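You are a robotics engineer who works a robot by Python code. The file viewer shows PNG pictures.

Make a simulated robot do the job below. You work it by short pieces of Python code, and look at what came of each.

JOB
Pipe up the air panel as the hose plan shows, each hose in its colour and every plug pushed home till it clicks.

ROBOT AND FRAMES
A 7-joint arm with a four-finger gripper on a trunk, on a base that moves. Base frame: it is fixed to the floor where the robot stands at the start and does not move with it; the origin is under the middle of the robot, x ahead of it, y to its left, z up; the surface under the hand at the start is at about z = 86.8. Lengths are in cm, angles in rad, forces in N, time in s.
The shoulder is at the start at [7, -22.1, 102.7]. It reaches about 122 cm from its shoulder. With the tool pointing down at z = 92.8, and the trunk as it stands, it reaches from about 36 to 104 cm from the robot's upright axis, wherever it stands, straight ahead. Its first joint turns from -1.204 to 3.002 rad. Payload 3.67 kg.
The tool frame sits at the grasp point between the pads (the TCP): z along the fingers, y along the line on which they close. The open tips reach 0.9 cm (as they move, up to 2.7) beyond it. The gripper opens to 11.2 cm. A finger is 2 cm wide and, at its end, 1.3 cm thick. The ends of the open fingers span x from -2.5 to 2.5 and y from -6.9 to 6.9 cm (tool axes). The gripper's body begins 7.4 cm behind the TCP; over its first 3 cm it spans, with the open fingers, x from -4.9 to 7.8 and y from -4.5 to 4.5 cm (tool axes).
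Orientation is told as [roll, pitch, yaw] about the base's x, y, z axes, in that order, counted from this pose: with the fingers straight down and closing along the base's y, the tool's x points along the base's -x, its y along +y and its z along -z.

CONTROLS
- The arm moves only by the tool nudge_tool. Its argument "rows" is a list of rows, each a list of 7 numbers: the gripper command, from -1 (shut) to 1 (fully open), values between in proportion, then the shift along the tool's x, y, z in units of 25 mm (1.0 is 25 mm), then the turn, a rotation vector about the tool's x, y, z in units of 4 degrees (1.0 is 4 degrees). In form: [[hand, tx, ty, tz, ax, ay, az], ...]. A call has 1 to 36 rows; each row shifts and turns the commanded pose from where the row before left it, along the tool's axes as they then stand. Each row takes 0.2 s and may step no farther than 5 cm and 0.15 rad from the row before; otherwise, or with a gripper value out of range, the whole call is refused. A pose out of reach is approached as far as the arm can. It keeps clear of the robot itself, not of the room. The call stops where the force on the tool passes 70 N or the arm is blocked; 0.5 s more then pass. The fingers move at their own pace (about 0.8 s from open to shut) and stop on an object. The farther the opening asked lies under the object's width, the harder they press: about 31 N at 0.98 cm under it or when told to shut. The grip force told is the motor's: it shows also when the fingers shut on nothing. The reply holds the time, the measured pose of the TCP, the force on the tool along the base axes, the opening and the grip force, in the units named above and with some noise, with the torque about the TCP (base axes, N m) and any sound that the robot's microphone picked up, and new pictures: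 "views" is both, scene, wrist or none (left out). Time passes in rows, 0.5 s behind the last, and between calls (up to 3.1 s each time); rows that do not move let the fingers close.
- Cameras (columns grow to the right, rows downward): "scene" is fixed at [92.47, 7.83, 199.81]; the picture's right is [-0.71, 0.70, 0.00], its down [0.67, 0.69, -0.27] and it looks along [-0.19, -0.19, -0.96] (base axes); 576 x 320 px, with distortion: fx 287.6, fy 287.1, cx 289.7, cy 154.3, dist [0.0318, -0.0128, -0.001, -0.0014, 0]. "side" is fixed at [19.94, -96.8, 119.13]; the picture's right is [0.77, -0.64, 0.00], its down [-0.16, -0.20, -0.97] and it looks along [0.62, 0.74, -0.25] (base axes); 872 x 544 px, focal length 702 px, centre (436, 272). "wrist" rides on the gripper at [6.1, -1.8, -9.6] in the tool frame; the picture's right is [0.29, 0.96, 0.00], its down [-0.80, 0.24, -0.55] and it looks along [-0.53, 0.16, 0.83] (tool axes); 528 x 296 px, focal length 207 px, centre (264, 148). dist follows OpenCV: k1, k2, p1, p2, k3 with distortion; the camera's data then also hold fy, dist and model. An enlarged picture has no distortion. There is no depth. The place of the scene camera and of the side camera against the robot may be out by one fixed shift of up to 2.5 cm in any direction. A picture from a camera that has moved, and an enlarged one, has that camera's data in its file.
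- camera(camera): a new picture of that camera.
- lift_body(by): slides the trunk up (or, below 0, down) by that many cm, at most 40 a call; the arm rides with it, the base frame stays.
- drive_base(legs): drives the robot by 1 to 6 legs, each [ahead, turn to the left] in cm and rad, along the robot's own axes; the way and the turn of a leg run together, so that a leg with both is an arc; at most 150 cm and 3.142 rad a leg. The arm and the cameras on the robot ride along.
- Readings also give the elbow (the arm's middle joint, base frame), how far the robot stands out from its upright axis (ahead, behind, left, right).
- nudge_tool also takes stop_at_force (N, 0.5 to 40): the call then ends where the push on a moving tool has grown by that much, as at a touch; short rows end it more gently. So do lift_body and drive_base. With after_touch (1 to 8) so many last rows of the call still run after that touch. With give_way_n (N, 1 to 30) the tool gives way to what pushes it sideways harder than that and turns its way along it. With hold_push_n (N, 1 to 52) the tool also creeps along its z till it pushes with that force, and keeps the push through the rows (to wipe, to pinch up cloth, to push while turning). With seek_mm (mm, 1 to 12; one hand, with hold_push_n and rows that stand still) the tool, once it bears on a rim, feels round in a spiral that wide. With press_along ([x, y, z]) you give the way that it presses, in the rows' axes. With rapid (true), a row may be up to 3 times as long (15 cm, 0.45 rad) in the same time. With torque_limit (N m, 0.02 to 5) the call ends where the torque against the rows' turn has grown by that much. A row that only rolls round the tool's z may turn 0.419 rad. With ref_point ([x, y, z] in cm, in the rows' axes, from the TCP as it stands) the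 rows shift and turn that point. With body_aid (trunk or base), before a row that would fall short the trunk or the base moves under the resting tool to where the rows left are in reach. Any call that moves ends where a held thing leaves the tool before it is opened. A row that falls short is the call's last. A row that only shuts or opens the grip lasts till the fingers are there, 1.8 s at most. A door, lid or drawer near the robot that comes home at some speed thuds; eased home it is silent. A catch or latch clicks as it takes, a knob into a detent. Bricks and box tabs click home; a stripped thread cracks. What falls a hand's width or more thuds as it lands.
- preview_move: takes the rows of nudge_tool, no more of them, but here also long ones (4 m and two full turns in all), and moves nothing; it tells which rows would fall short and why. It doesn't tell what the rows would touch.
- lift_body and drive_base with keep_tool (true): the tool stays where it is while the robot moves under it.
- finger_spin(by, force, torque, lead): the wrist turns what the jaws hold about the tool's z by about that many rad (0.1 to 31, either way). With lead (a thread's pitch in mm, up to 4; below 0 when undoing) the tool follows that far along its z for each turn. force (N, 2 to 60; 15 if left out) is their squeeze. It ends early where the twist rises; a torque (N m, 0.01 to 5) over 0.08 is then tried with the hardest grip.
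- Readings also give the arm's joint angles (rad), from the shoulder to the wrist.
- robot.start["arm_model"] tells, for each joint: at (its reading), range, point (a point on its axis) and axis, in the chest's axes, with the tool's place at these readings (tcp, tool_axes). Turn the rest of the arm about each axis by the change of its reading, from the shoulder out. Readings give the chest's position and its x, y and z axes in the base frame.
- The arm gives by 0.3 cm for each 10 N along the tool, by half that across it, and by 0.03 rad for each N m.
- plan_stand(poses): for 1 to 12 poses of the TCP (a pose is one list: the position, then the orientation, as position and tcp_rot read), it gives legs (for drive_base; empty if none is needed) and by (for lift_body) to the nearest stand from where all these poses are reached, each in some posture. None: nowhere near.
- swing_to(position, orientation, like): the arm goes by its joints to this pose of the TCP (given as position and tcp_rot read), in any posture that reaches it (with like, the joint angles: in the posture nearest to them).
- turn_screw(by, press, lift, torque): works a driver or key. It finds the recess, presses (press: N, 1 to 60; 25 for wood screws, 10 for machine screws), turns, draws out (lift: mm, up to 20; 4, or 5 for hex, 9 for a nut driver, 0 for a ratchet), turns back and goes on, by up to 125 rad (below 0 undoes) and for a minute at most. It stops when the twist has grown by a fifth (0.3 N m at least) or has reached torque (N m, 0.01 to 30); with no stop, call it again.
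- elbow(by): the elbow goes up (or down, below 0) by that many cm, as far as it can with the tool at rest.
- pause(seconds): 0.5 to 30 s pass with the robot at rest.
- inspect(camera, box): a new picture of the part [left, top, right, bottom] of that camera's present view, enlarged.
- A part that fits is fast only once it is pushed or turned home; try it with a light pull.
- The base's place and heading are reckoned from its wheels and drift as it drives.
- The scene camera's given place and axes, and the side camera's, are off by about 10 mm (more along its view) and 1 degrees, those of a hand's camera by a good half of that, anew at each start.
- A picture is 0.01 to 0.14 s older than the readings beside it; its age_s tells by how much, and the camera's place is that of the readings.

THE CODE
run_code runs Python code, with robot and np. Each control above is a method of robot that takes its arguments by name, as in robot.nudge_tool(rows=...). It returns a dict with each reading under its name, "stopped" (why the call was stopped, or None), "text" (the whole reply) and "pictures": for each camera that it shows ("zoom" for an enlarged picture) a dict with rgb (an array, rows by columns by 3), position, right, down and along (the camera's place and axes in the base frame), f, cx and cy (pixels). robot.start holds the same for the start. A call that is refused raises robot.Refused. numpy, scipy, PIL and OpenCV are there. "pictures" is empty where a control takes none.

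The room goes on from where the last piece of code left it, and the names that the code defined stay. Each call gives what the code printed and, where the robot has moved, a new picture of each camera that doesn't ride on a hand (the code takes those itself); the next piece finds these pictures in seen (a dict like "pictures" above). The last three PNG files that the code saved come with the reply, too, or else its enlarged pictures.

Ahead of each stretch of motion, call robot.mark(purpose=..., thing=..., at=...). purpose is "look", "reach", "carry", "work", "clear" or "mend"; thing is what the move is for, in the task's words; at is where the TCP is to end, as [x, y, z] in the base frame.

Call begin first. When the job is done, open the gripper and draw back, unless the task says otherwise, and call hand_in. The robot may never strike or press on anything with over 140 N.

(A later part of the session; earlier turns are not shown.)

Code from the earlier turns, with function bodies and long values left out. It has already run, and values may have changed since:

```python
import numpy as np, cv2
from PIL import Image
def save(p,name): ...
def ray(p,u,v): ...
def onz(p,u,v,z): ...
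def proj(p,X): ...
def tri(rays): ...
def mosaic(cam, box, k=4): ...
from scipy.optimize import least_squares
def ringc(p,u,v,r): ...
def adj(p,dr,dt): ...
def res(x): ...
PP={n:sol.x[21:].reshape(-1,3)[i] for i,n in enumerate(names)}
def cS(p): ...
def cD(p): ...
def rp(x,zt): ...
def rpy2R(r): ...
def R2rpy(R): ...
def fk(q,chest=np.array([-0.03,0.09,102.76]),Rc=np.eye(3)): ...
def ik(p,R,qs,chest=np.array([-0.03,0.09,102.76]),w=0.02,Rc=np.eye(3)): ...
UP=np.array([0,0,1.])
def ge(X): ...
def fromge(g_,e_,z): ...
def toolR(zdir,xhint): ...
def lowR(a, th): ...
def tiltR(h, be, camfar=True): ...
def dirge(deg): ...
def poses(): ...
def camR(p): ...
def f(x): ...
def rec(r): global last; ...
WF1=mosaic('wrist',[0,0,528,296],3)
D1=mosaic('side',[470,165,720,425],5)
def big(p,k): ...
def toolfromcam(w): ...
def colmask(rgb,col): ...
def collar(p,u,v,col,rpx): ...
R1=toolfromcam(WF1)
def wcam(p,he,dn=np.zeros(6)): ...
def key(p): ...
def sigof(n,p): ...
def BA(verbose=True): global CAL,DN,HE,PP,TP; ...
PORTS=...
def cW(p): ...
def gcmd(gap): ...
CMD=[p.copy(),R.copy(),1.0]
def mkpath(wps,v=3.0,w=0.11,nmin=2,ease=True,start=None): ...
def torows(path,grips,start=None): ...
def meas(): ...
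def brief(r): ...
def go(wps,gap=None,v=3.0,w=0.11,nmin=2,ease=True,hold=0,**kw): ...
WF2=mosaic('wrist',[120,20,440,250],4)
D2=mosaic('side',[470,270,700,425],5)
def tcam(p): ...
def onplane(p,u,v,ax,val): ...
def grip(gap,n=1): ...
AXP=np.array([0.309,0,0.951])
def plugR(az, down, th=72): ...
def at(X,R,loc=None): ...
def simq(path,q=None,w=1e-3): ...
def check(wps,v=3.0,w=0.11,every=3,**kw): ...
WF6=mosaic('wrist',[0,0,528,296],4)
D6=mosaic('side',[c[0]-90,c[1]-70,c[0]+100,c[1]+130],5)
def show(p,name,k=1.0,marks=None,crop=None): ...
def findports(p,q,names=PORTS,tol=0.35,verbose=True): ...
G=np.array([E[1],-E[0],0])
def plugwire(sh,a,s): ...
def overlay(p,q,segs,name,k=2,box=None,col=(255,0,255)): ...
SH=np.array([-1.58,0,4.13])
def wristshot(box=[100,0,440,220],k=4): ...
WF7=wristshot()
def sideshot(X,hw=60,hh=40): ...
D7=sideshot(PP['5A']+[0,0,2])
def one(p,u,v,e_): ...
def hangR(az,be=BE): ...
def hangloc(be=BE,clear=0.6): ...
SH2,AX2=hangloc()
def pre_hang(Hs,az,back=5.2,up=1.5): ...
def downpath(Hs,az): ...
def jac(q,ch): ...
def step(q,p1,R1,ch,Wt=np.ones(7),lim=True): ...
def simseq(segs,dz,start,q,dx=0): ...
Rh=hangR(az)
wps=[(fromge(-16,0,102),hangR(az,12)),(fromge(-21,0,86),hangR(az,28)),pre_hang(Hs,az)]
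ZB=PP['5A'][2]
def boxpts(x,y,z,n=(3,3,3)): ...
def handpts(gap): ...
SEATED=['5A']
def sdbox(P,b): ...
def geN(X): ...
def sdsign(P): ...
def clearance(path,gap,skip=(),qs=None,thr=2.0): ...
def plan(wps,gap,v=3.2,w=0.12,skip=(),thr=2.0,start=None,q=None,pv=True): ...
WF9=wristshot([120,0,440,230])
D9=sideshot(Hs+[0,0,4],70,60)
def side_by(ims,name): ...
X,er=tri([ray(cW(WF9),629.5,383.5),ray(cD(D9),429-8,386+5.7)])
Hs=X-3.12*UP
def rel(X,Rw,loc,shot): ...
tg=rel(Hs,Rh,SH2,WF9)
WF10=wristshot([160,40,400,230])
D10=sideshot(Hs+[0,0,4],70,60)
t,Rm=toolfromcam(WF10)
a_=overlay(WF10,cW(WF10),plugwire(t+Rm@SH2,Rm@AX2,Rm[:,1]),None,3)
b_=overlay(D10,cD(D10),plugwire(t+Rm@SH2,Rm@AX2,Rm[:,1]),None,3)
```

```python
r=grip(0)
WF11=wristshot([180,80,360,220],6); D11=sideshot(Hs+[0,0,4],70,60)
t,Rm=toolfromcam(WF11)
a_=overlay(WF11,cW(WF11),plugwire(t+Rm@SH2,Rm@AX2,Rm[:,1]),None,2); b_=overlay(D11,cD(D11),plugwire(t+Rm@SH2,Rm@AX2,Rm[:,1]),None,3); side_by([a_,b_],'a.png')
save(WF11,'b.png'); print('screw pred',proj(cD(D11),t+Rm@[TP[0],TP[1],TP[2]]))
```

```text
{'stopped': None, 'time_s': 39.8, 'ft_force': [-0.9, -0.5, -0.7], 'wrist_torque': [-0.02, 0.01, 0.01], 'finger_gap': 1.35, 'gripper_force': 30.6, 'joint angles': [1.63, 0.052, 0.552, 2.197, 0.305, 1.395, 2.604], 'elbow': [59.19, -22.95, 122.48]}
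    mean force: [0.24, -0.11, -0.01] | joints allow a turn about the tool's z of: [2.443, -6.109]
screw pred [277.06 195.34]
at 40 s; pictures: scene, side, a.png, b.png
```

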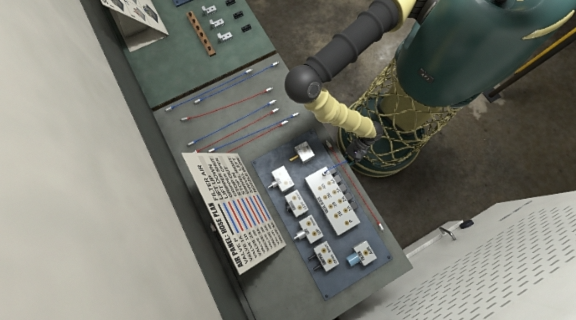

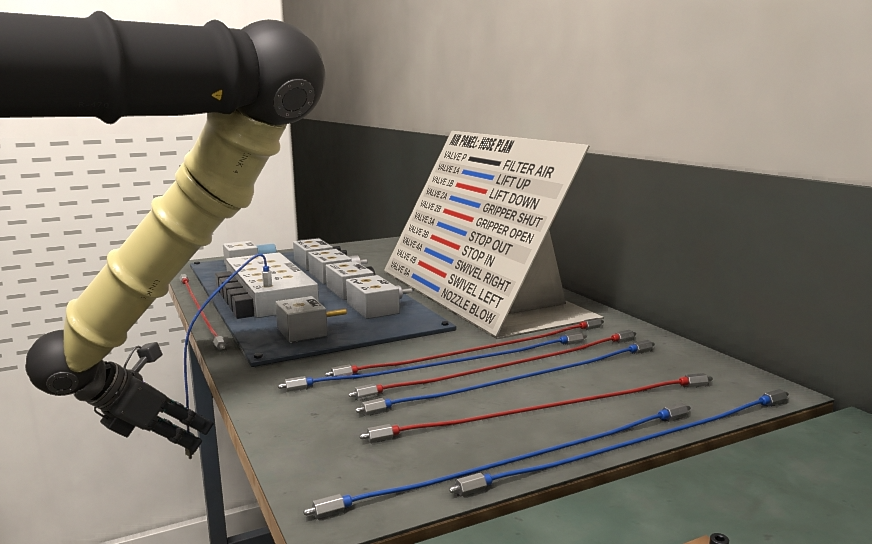

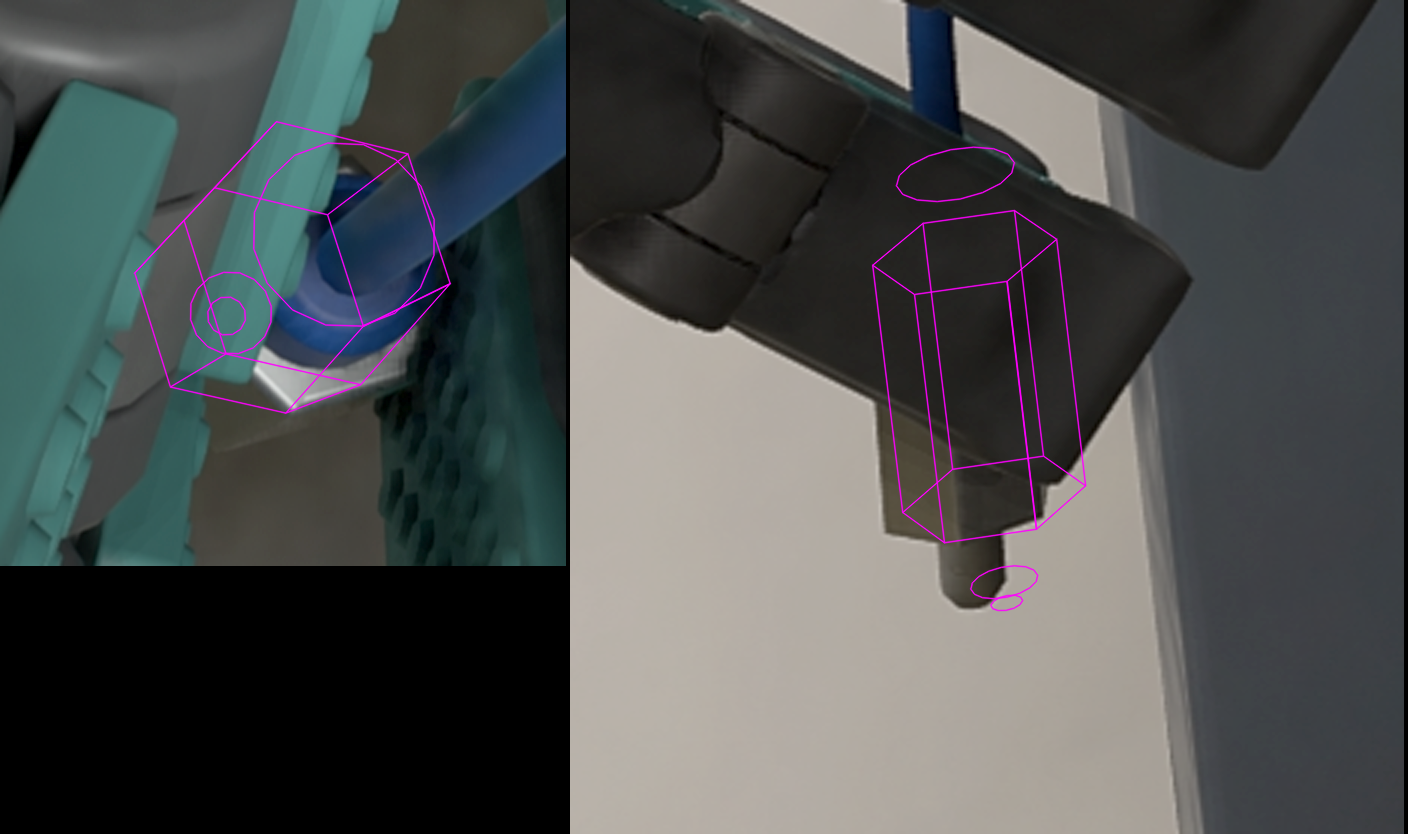

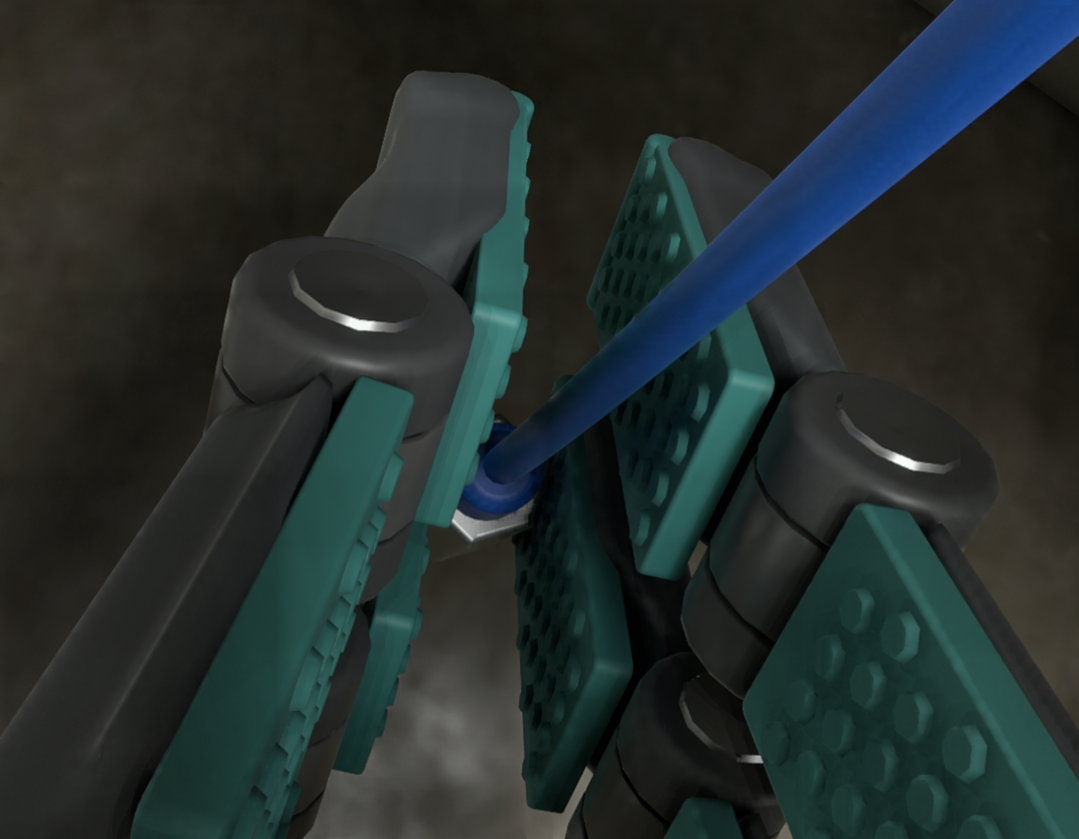

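```python
from scipy.ndimage import map_coordinates, gaussian_filter
def grads(p,s=0.8):
    im=np.log(p['rgb'].astype(np.float32)+12); im=gaussian_filter(im,(s,s,0))
    return np.gradient(im,axis=1),np.gradient(im,axis=0)
def edgesearch(p,pts,nrm,rad,sat=0.06,step=0.5,c0=(0,0),pen=0.0):
    gx,gy=grads(p); ds=np.arange(-rad,rad+.01,step); DU,DV=np.meshgrid(ds+c0[0],ds+c0[1])
    U=pts[:,0][None,None]+DU[...,None]-.5; V=pts[:,1][None,None]+DV[...,None]-.5; acc=0
    for c in range(3):
        acc=acc+(map_coordinates(gx[...,c],[V,U],order=1)*nrm[:,0]+map_coordinates(gy[...,c],[V,U],order=1)*nrm[:,1])**2
    sc=np.tanh(np.sqrt(acc/3)/sat).mean(-1)-pen*((DU-c0[0])**2+(DV-c0[1])**2)/rad**2
    i=np.unravel_index(sc.argmax(),sc.shape); return np.array([DU[i],DV[i]]),float(sc[i])
def polysamples(poly,stepx=1.5,closed=True):
    P=[];N=[]; n=len(poly)
    for i in range(n if closed else n-1):
        a,b=poly[i],poly[(i+1)%n]; L=np.linalg.norm(b-a)
        if L<1e-6: continue
        d=(b-a)/L
        for s in (np.arange(max(1,int(round(L/stepx))))+.5)/max(1,int(round(L/stepx))): P.append(a+(b-a)*s); N.append([d[1],-d[0]])
    return np.array(P),np.array(N)
def circle3(c,n,r,k=24):
    u=np.cross(n,[.3,.5,.81]);u/=np.linalg.norm(u);v=np.cross(n,u); return [c+r*(np.cos(t)*u+np.sin(t)*v) for t in np.linspace(0,2*np.pi,k,endpoint=False)]
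# rear screws
q=cD(D1); t,Rm=R1
def intool(q,t,Rm,u,v,ax,val):
    o,d=ray(q,u,v); o=Rm.T@(o-t); d=Rm.T@d; return o+d*(val-o[ax])/d[ax]
print([intool(q,t,Rm,*c,1,4.1) for c in((370.5,385),(305,573.5),(514.5,444.5),(451.5,626.5))])
def screwoff(p,t,Rm,rad=14):
    q=cD(p); s=np.sign((q['position']-t)@Rm[:,1]); P=[];N=[]
    for x in(TP[0],-TP[0]):
        for z in(TP[2],ZREAR):
            c=t+Rm@[x,s*TP[1],z]; u=proj(q,c)
            if not(25<u[0]<p['rgb'].shape[1]-25 and 25<u[1]<p['rgb'].shape[0]-25): continue
            for r_ in(.19,):
                a,b=polysamples(np.array([proj(q,X) for X in circle3(c,Rm[:,1],r_)])); P.append(a);N.append(b)
    if not P: return np.zeros(2),0
    return edgesearch(p,np.vstack(P),np.vstack(N),rad,sat=0.12)
ZREAR=intool(q,t,Rm,370.5,385,1,4.1)[2]
for pp,ww in((D1,WF1),(D2,WF2),(D6,WF6),(D10,WF10),(D11,WF11)): print(screwoff(pp,*toolfromcam(ww)))
def spigot(q,sh,a):
    pts=np.array([proj(q,X) for s,r_ in((.2,.275),(.72,.275),(.84,.22),(.92,.12)) for X in circle3(sh+s*a,a,r_)],np.float32)
    h=cv2.convexHull(pts)[:,0].astype(float); P,N=polysamples(h,1.0)
    d=proj(q,sh+a)-proj(q,sh); d/=np.linalg.norm(d); keep=((P-proj(q,sh+.3*a))@d>0)
    return P[keep],N[keep]
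def findtip(p,sh,a,rad=24,c0=(0,0),pen=0.05):
    q=cD(p); P,N=spigot(q,sh,a); o,sc=edgesearch(p,P,N,rad,c0=c0,pen=pen); return proj(q,sh+.75*a)+o,sc
t,Rm=toolfromcam(WF11); print(findtip(D11,t+Rm@SH2,Rm@AX2),proj(cD(D11),t+Rm@(SH2+.75*AX2)))
t,Rm=toolfromcam(WF7); print(findtip(D7,t+Rm@SH,Rm@AXP),proj(cD(D7),t+Rm@(SH+.75*AXP)))
```

```text
[array([  1.9 ,   4.1 , -12.99]), array([ -1.88,   4.1 , -13.  ]), array([ 1.9 ,  4.1 , -8.78]), array([-1.89,  4.1 , -8.79])]
(array([-0.5, -1.5]), 0.7335255059512181)
(array([ 1. , -1.5]), 0.7163533275873457)
(array([ 2., -3.]), 0.8074295803985226)
(array([-0.5, -5.5]), 0.6942030527122781)
(array([ 0., -6.]), 0.7132929948902119)
(array([441.56, 528.84]), 0.9919662666135932) [450.56 526.34]
(array([360.04, 269.51]), 0.9855375142679035) [358.54 270.51]
at 40 s; pictures: none, as the robot has not moved
```

```python
def axis(b): return np.array([-np.sin(b),0,np.cos(b)])
def findcollar(pw,sh,ax,rad=40):
    q=tcam(pw); im=pw['rgb']; out=[]
    pts=np.array([proj(q,X) for s,r_ in((-2.38,.47),(-2.95,.48),(-3.12,.36)) for X in circle3(sh+s*ax,ax,r_)],np.float32)
    P,N=polysamples(cv2.convexHull(pts)[:,0].astype(float),3.0)
    P2,N2=polysamples(np.array([proj(q,X) for X in circle3(sh-3.12*ax,ax,.2)]),3.0)
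    o,sc=edgesearch(pw,np.vstack([P,P2]),np.vstack([N,N2]),rad,step=1,pen=0.03); return proj(q,sh-2.9*ax)+o,sc
def inhand(pw,pd,sh,ax,col=None,tip=None,name='a.png',so=None):
    t,Rm=toolfromcam(pw); q=cD(pd)
    if so is None: so,s1=screwoff(pd,t,Rm)
    else: s1=0
    tp,s2=findtip(pd,t+Rm@sh,Rm@ax,c0=so) if tip is None else (np.array(tip),0)
    cl,s3=findcollar(pw,sh,ax) if col is None else (np.array(col),0)
    b0=np.arctan2(-ax[0],ax[2]); qw=tcam(pw)
    def f(x):
        s_=np.array([x[0],x[3],x[1]]); a_=axis(x[2])
        return np.r_[(proj(q,t+Rm@(s_+.75*a_))+so-tp)/1.0,(proj(qw,s_-2.9*a_)-cl)/3.0,(x[2]-b0)/0.08,x[3]/0.03]
    s=least_squares(f,[sh[0],sh[2],b0,0]); x=s.x; sh2=np.array([x[0],x[3],x[1]]); ax2=axis(x[2])
    print('in hand',sh2,'angle',round(np.degrees(x[2]),1),'screw',so,np.round([s1,s2,s3],2),'cost',round(s.cost,2))
    q2=dict(q); q2['cx']=q['cx']+so[0]; q2['cy']=q['cy']+so[1]
    if name: side_by([overlay(pw,qw,plugwire(sh2,ax2,np.array([1.,0,0]) if last['finger_gap']<1.43 else np.array([0,1.,0])),None,2),overlay(pd,q2,plugwire(t+Rm@sh2,Rm@ax2,Rm[:,0] if last['finger_gap']<1.43 else Rm[:,1]),None,3)],name)
    return sh2,ax2
sh2,ax2=inhand(WF11,D11,SH2,AX2)
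def insR(ax,az):
    """tool orientation with the plug axis ax (tool frame) straight down and the tool's +x side towards azimuth az"""
    b=np.arctan2(-ax[0],ax[2]); h=dirge(az); z=np.sin(b)*h-np.cos(b)*UP; return toolR(z,h)
robot.mark(purpose='carry',thing='blue hose, second plug to NOZZLE BLOW',at=at(PP['BLOW'],insR(ax2,45),sh2)[0].tolist())
wps=[at(fromge(-17.5,-1.5,76),hangR(20,36),sh2),at(fromge(-17,-3,91),hangR(20,27),sh2),at(fromge(-7,-9,97),hangR(35,36),sh2),at(PP['BLOW']+[0,0,4]-G*1,insR(ax2,45),sh2),at(PP['BLOW']+[0,0,2],insR(ax2,45),sh2)]
plan(wps,1.35,thr=3)
```

```text
in hand [-3.06  0.04  3.02] angle 47.4 screw [ 0. -6.] [0.71 0.99 0.53] cost 1.72
17 rows; end q [2.19 0.77 0.57 2.34 0.34 0.62 1.74] margin 0.04 j 4 err 0.0 step 0.16 min|q6| 0.61 elb [ 40. -57. 142.]
   near: {('finger', 'table'): (0.64, 5), ('knuckle', 'table'): (2.81, 4), ('finger', 'nozzle'): (2.66, 16)}
    every row is in reach
at 40 s; pictures: scene, side, a.png
```

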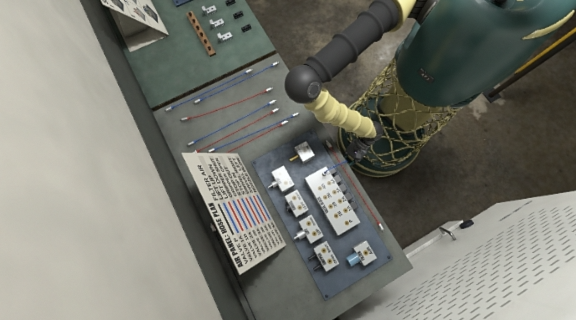

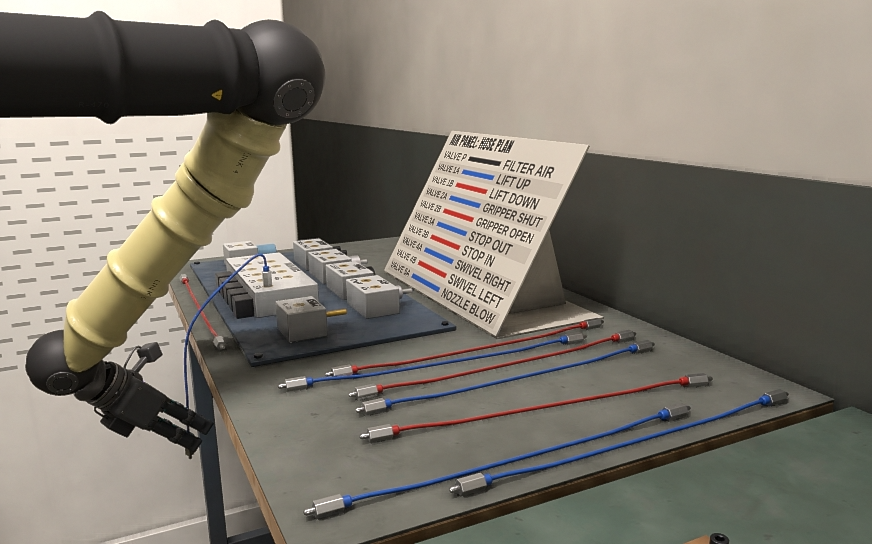

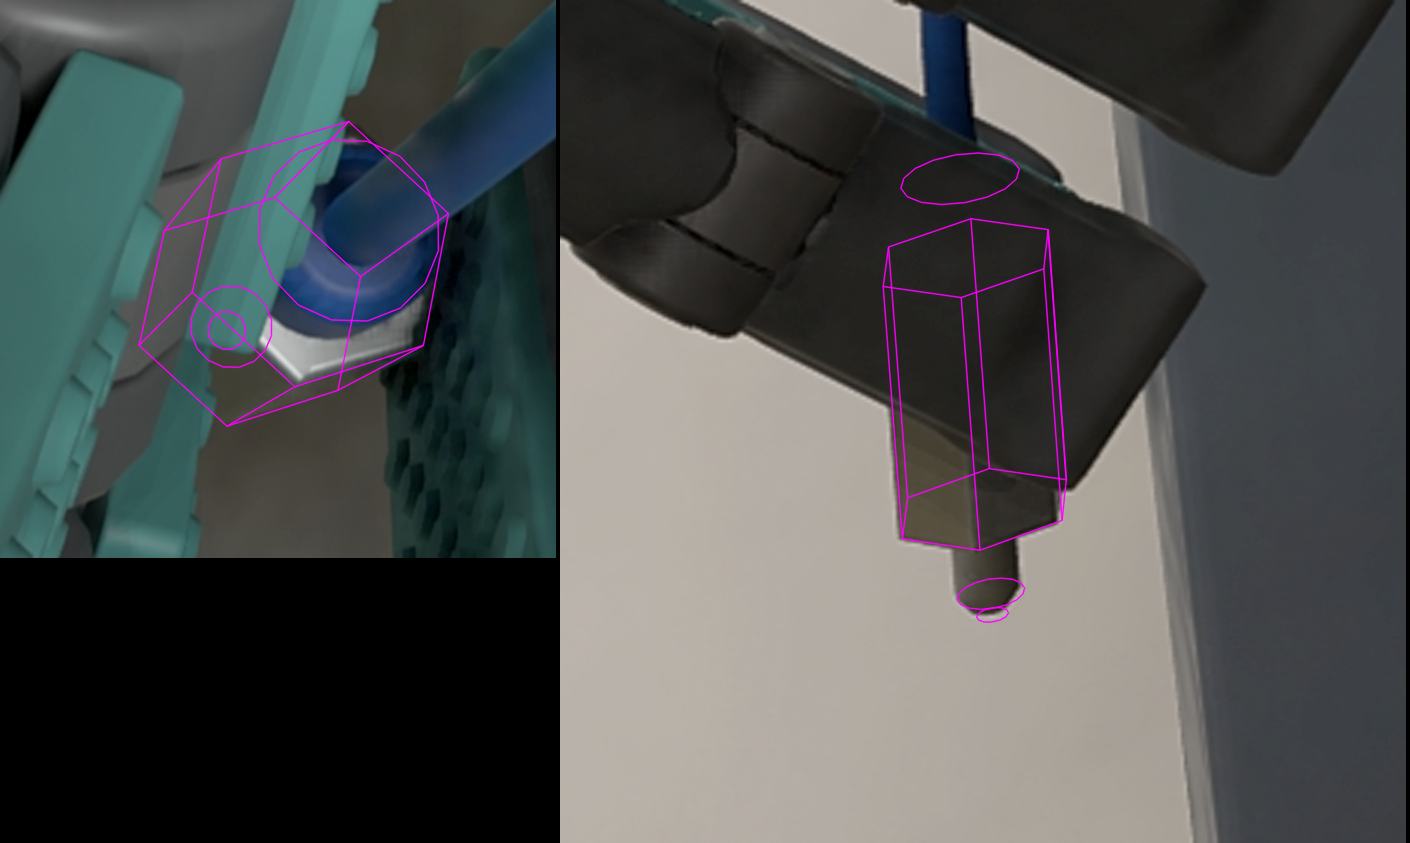

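```python
wps=[at(fromge(-18.5,-1,76),hangR(15,36),sh2),at(fromge(-19,-1,85),hangR(15,25),sh2),at(fromge(-15.5,-4,94),hangR(20,24),sh2),at(fromge(-7,-9,97),hangR(35,36),sh2),at(PP['BLOW']+[0,0,4]-G*1,insR(ax2,45),sh2),at(PP['BLOW']+[0,0,2],insR(ax2,45),sh2)]
plan(wps,1.35,thr=3,v=2.6)
```

```text
21 rows; end q [2.13 0.83 0.65 2.34 0.41 0.65 1.63] margin 0.06 j 4 err 0.0 step 0.12 min|q6| 0.64 elb [ 40. -59. 140.]
   near: {('finger', 'table'): (1.85, 6), ('finger', 'nozzle'): (2.66, 20)}
    every row is in reach
at 40 s; pictures: scene, side
```

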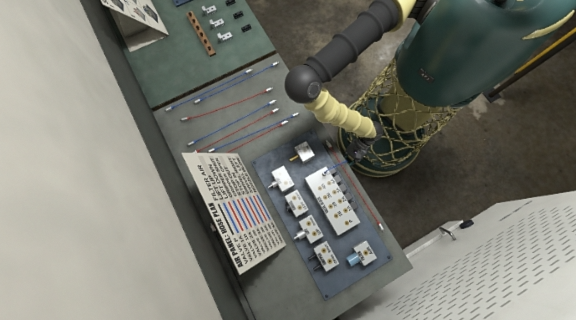

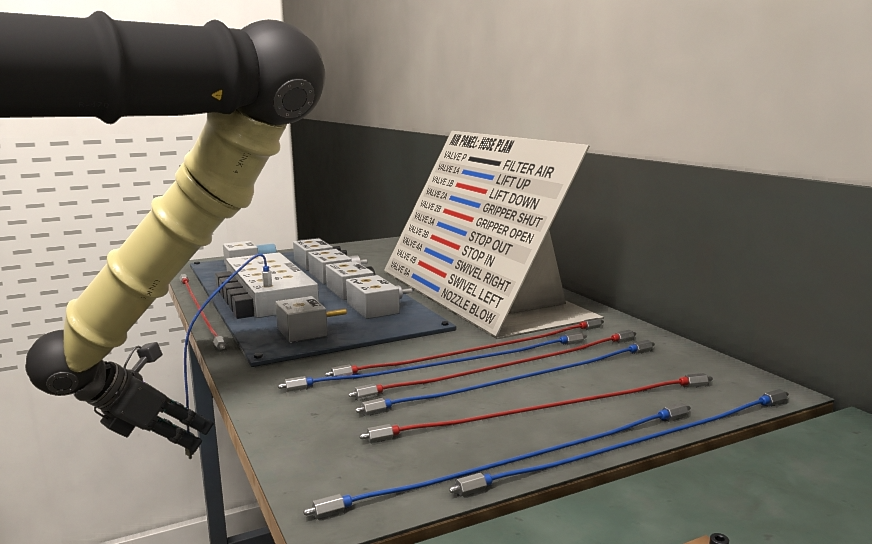

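```python
m=meas(); CMD[0],CMD[1]=m[0].copy(),m[1].copy()
r=go(wps[:3],v=2.6,w=0.12)
a_=mosaic('side',[100,150,400,400],3); save(a_,'a.png')
b_=mosaic('scene',[280,110,420,220],6); save(b_,'b.png')
```

```text
{'stopped': None, 'time_s': 43.1, 'ft_force': [0.2, -0.4, 0.4], 'wrist_torque': [-0.02, 0.0, 0.01], 'finger_gap': 1.35, 'gripper_force': 31.0, 'joint angles': [2.19, 0.358, 0.869, 2.419, 1.178, 0.983, 2.012], 'elbow': [48.99, -37.67, 149.38]}
    joints allow a turn about the tool's z of: [1.222, -3.316]
    rows 14 at [-14.05  -3.25  98.1 ] err [0.03 0.17 0.1 ] [-0.0041, 0.0031, 0.0005] reading-cam [ 0.02  0.03 -0.13]
at 43 s; pictures: scene, side, a.png, b.png
```

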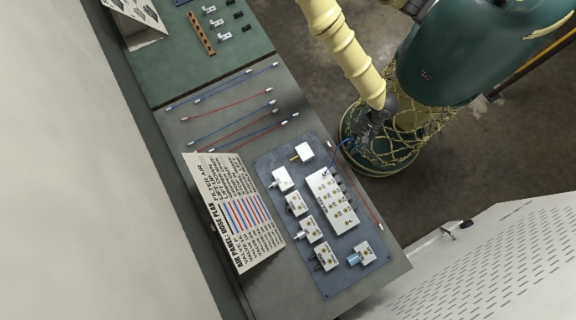

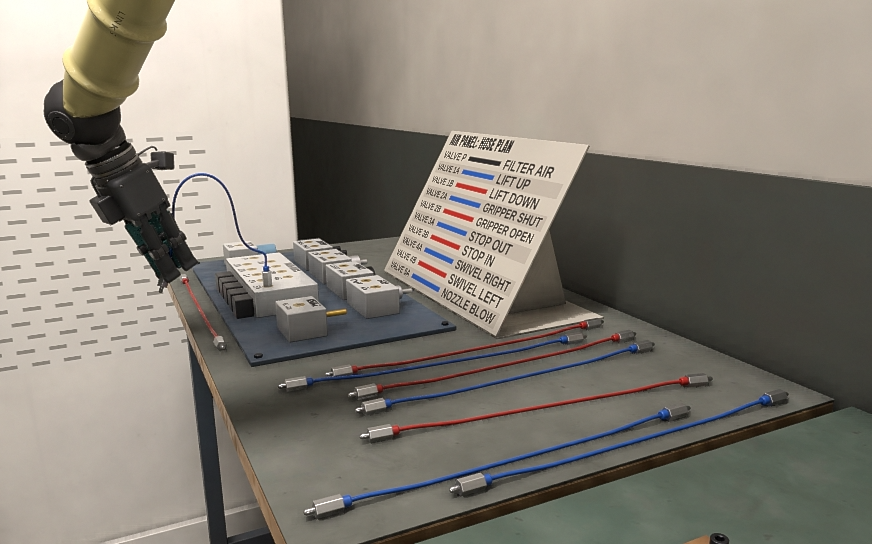

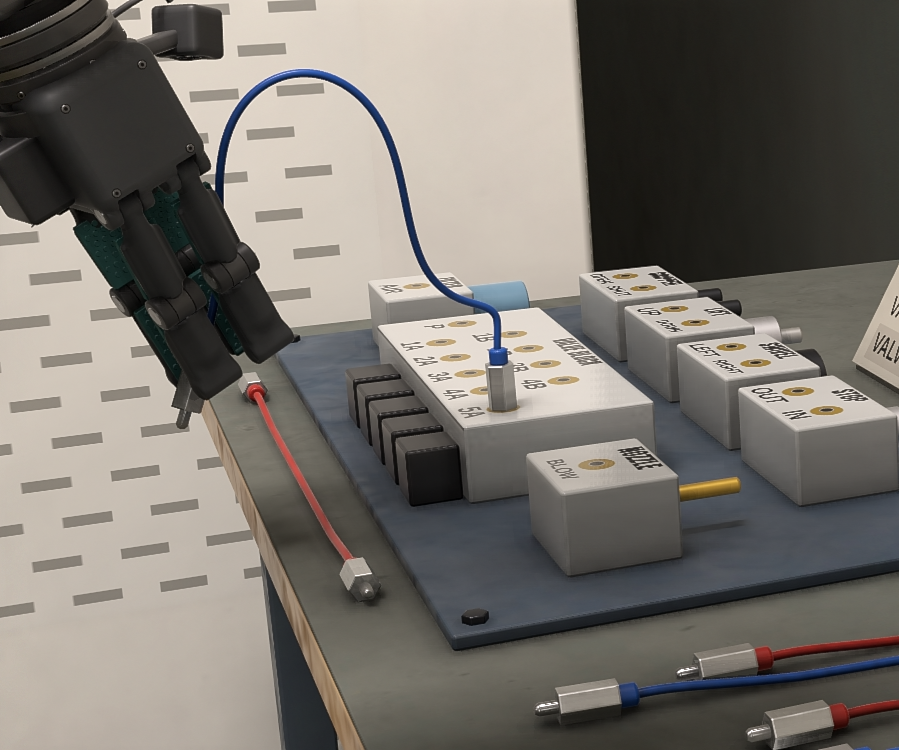

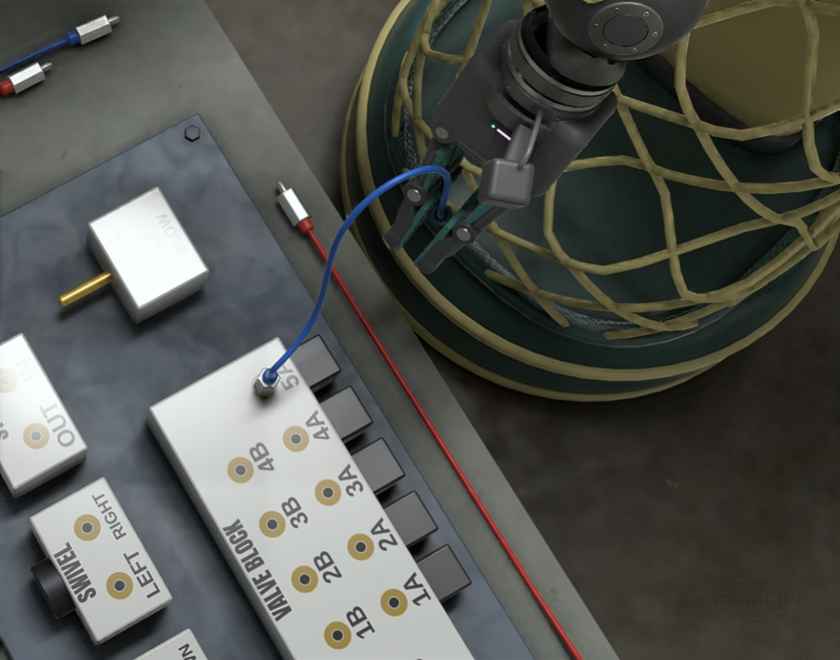

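```python
r=go(wps[3:],v=2.4,w=0.1)
def precheck(port,sh,ax,fit=True,names=None):
    global PW,PD
    PW=wristshot([60,0,470,230],4); t,Rm=toolfromcam(PW); PD=sideshot(PP[port]+[0,0,2]+0.28*((t+Rm@[0,0,-11])-(PP[port]+[0,0,2])),85,65)
    q=cW(PW); f=findports(PW,q,names or [n for n in PORTS if n not in SEATED and np.linalg.norm(PP[n]-PP[port])<16])
    show(PW,'b.png',0.75,[(proj(q,PP[n]),) for n in PORTS])
    if fit: sh,ax=inhand(PW,PD,sh,ax,name='a.png')
    tip=t+Rm@(sh+.75*ax); print('tip-port by arm',tip-PP[port],'tilt',np.degrees(Rm@ax)[:2])
    so,_=screwoff(PD,t,Rm); tp,sc=findtip(PD,t+Rm@sh,Rm@ax,c0=so,rad=12); qd=cD(PD); o,d=ray(qd,*tp)
    n=np.cross(d,UP); n/=np.linalg.norm(n); lat=(o-PP[port])@n; hd=np.cross(UP,n); zt=(o+d*((PP[port]-o)@hd)/(d@hd))[2]-ZB
    print('side view: tip is',round(lat,3),'along',n[:2],'of the port; by arm',round((tip-PP[port])@n,3),'; height',round(zt,2),'score',round(sc,2))
    show(PD,'c.png',1.0,[(tp,),(proj(qd,PP[port]),),(proj(qd,PP[port]+[0,0,zt]),(0,255,0))])
    return sh,ax,f,(tip-PP[port]),(lat,n,zt)
sh2,ax2,f,dA,sv=precheck('BLOW',sh2,ax2)
```

```text
{'stopped': None, 'time_s': 45.9, 'ft_force': [-0.1, 0.5, 0.1], 'wrist_torque': [0.01, 0.0, -0.01], 'finger_gap': 1.35, 'gripper_force': 30.6, 'joint angles': [2.124, 0.833, 0.663, 2.339, 0.438, 0.649, 1.604], 'elbow': [39.71, -59.04, 139.37]}
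    joints allow a turn about the tool's z of: [2.443, -3.665]
    rows 11 at [  1.67 -12.04  97.26] err [ 0.13  0.01 -0.09] [-0.003, 0.0049, -0.0006] reading-cam [-0.08  0.08  0.01]
OUT 0.9 [1018.91  168.04] [-0.05 -0.13]
IN 0.89 [1109.04  297.93] [-0.04 -0.1 ]
in hand [-3.13  0.12  2.98] angle 49.6 screw [-4.5 -5.5] [0.73 0.56 0.68] cost 26.77
tip-port by arm [ 0.05 -0.13  1.14] tilt [-2.12 -1.28]
side view: tip is 0.01 along [ 0.88 -0.47] of the port; by arm 0.107 ; height 1.24 score 0.56
at 46 s; pictures: scene, side, b.png, a.png, c.png
```

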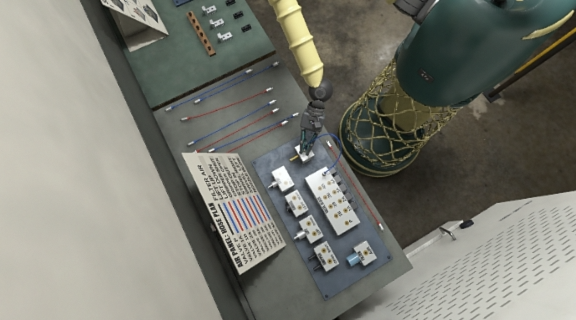

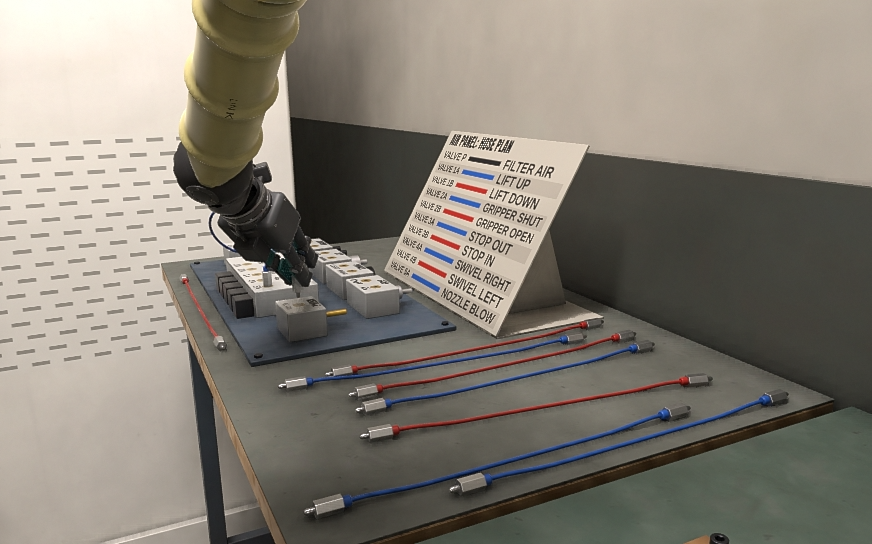

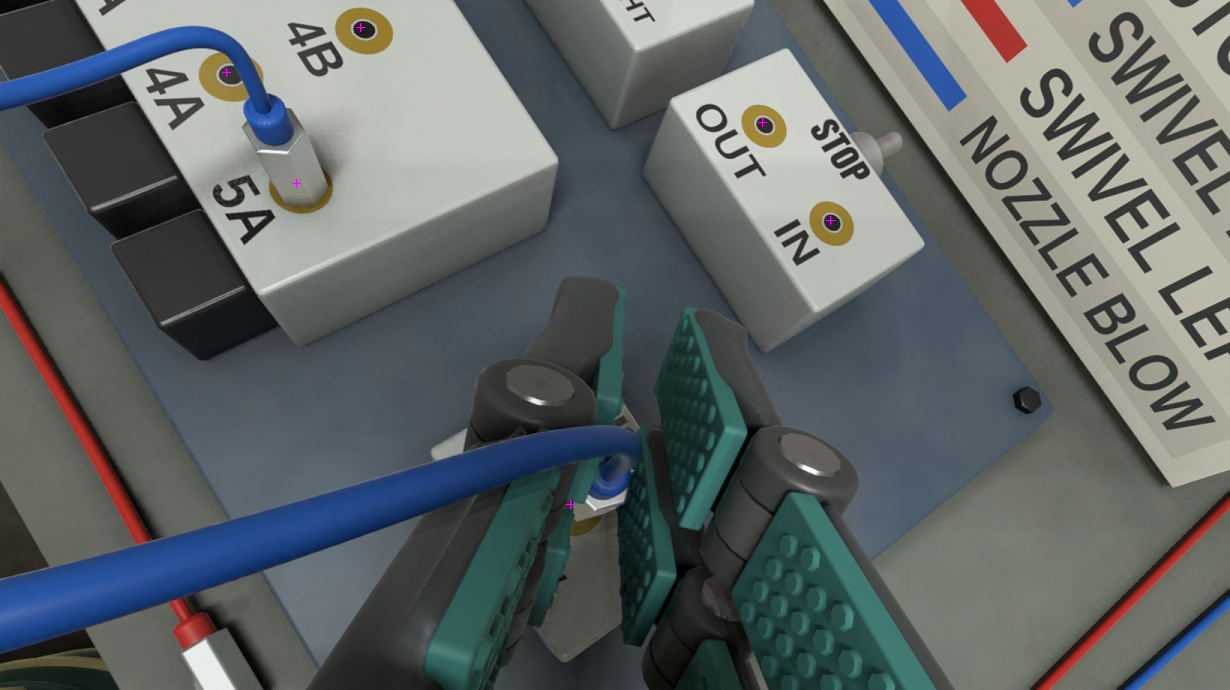

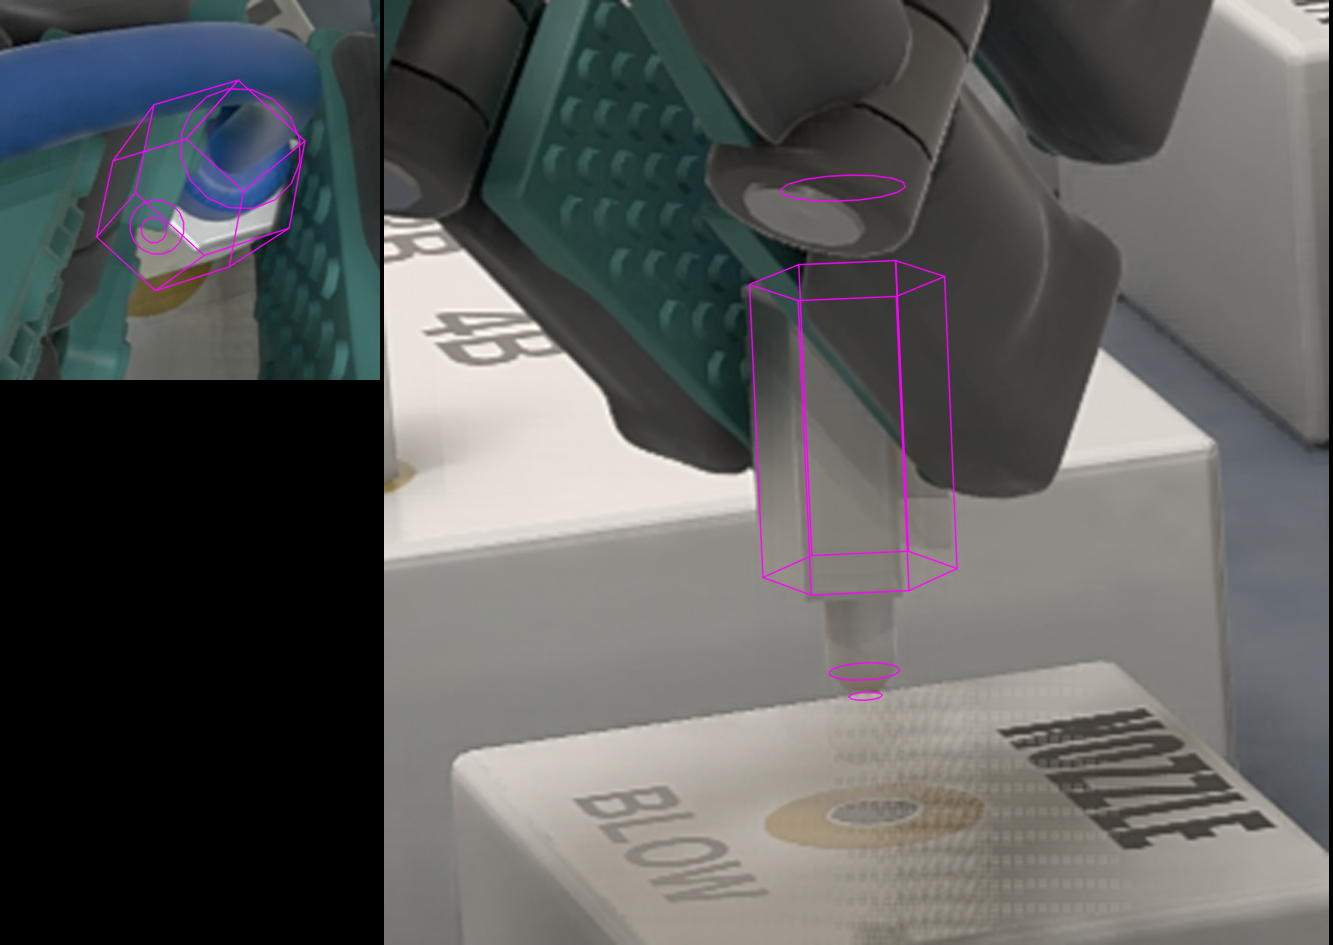

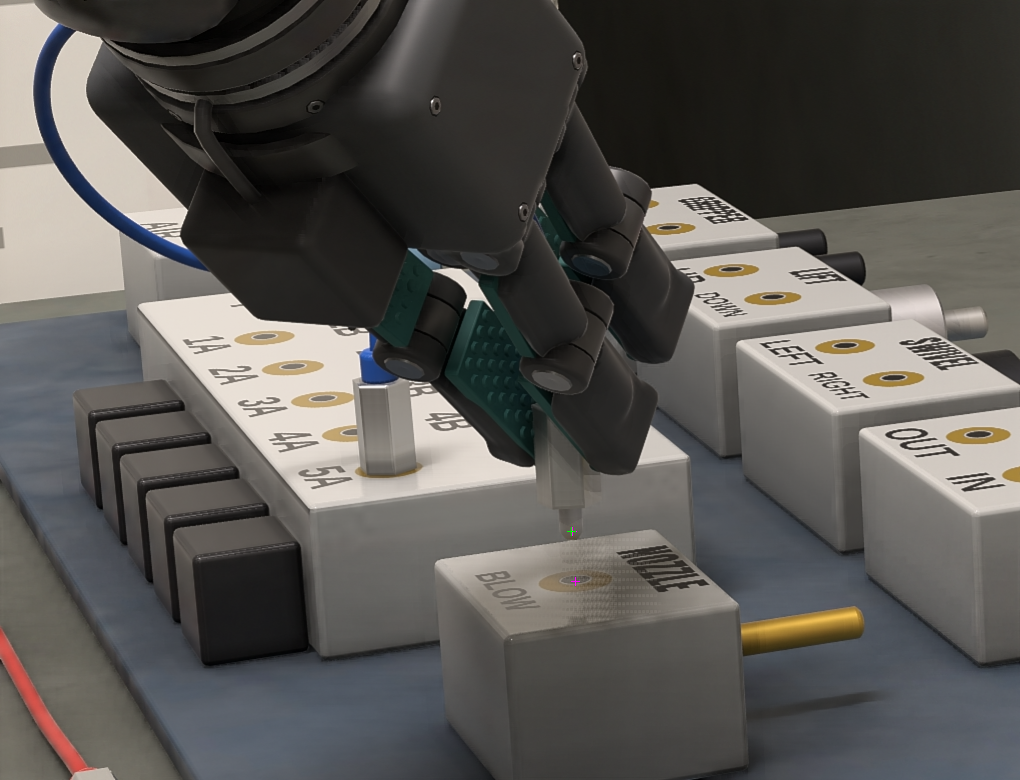

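```python
sh2=np.array([-3.08,0.06,3.01]); ax2=axis(np.radians(47.8))
def heard(r): 
    l=[x for x in r['text'].split('\n') if x.startswith('heard')]; return l[0] if l else ''
def insert(port,sh,corr,h,thing,over=0.7,pull=0.22):
    """corr: xy correction; h: present height of the shoulder over the block"""
    R=CMD[1].copy(); p0=CMD[0]+np.r_[corr,0]
    robot.mark(purpose='work',thing=thing,at=(p0-[0,0,h]).tolist())
    t0,Rm=meas(); z0=(t0+Rm@sh)[2]-h
    r=go([(p0-[0,0,min(0.7,h-1.1)],R),(p0-[0,0,h-0.42],R)],v=0.35,ease=False,stop_at_force=6)
    t,Rm=meas(); hh=(t+Rm@sh)[2]-z0; print('shoulder at',round(hh,2))
    if hh>0.62: print('NOT ENTERED'); return False
    if np.hypot(*r['ft_force'][:2])>5: print('SIDE LOAD'); return False
    return push(port,sh,z0,hh,over,pull)
def push(port,sh,z0,hh,over=0.7,pull=0.22):
    R=CMD[1].copy()
    r=go([(CMD[0]-[0,0,hh+over],R)],v=0.25,ease=False,stop_at_force=27)
    t,Rm=meas(); hh=(t+Rm@sh)[2]-z0; print('shoulder at',round(hh,2),heard(r))
    if 'snap' not in heard(r): print('NO SNAP'); return False
    f=r['ft_force'][2]; up=(t[2]-CMD[0][2]) if not r['stopped'] else f/30
    r=go([(CMD[0]+[0,0,up+pull],R)],v=0.5,ease=False,hold=2)
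    t,Rm=meas(); hh=(t+Rm@sh)[2]-z0; print('pull',r.get('mean force'),'shoulder at',round(hh,2),heard(r))
    SEATED.append(port); return True
ok=insert('BLOW',sh2,[-0.05,-0.08],1.98,'blue hose, second plug pushed into NOZZLE BLOW')
PD=sideshot(PP['BLOW']+[0,0,2],45,35); show(PD,'a.png',1.5)
```

```text
{'stopped': "stopped in row 5: the force on the tool changed by as much as was asked; the commanded pose now lies on the row's line, as far along as the tool got", 'time_s': 47.7, 'ft_force': [-0.2, 1.2, 0.1], 'wrist_torque': [0.08, 0.03, 0.01], 'finger_gap': 1.35, 'gripper_force': 31.1, 'joint angles': [2.087, 0.84, 0.672, 2.335, 0.4, 0.66, 1.613], 'elbow': [39.91, -59.22, 137.97]}
    joints allow a turn about the tool's z of: [2.443, -3.665] | stopped in row 5: the force on the tool changed by as much as was asked; the commanded pose now lies on the row's line, as far along as the tool got
    rows 5 at [  1.66 -12.07  95.94] err [0.16 0.06 0.15] [-0.0026, 0.0025, -0.0017] reading-cam [-0.1   0.17  0.01]
shoulder at 0.66
NOT ENTERED
at 48 s; pictures: scene, side, a.png
```

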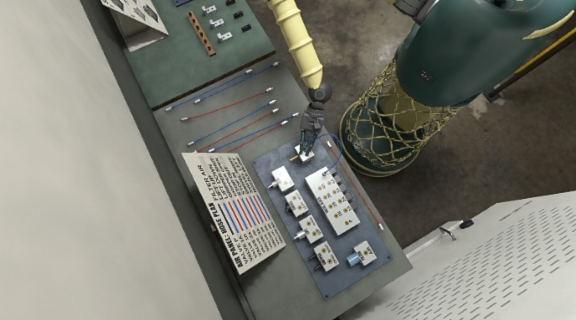

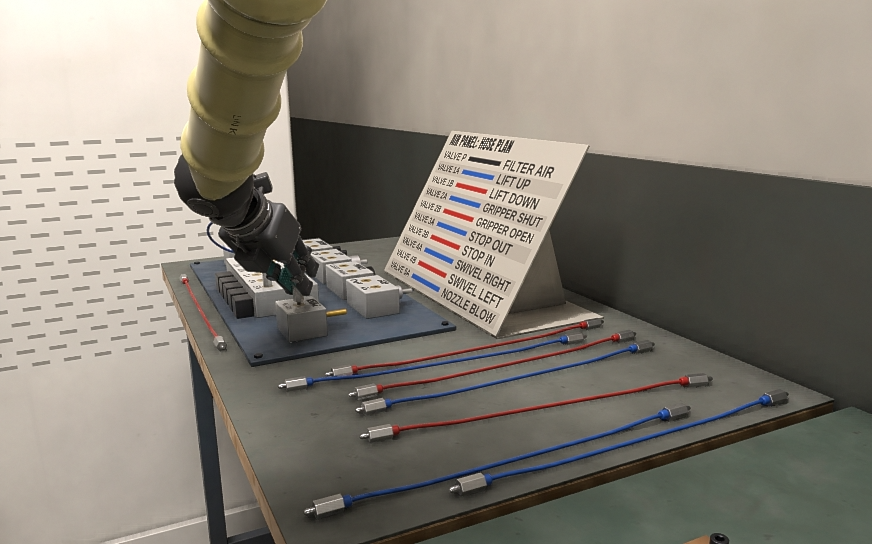

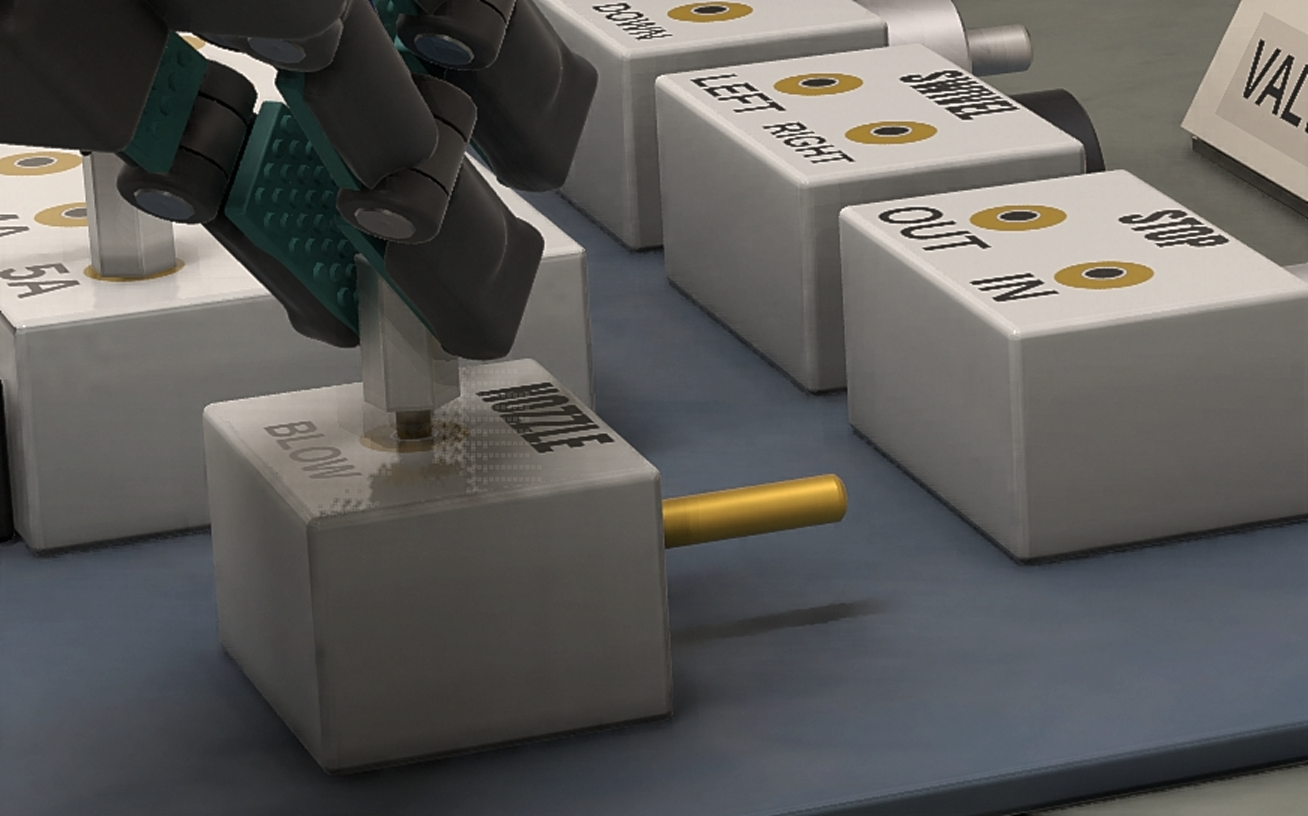

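```python
t,Rm=meas(); z0=(t+Rm@sh2)[2]-0.62
ok=push('BLOW',sh2,z0,0.62,over=0.6,pull=0.15)
PD=sideshot(PP['BLOW']+[0,0,2],45,35); show(PD,'a.png',1.0)
```

```text
{'stopped': None, 'time_s': 49.0, 'ft_force': [-0.3, -1.1, 17.0], 'wrist_torque': [-0.06, 0.04, -0.03], 'finger_gap': 1.35, 'gripper_force': 30.5, 'joint angles': [2.066, 0.84, 0.677, 2.33, 0.38, 0.668, 1.616], 'elbow': [40.28, -59.05, 137.36]}
    joints allow a turn about the tool's z of: [2.443, -3.665] | heard: snap
    rows 5 at [  1.48 -12.09  95.21] err [-0.18  0.02  0.5 ] [-0.0028, -0.0054, 0.0016] reading-cam [-0.04  0.13  0.12]
shoulder at -0.1 heard: snap
{'stopped': None, 'time_s': 49.9, 'ft_force': [-0.2, -1.8, -1.8], 'wrist_torque': [-0.13, 0.05, 0.01], 'finger_gap': 1.35, 'gripper_force': 30.9, 'joint angles': [2.073, 0.836, 0.675, 2.332, 0.391, 0.668, 1.614], 'elbow': [40.28, -59.48, 137.92]}
    mean force: [-1.08, -2.62, -1.7] | joints allow a turn about the tool's z of: [2.443, -3.665]
    rows 4 at [  1.63 -12.14  95.3 ] err [-0.05 -0.06 -0.06] [-0.0049, 0.0015, 0.0013] reading-cam [-0.15  0.22  0.04]
pull [-1.08, -2.62, -1.7] shoulder at -0.01
at 50 s; pictures: scene, side, a.png
```

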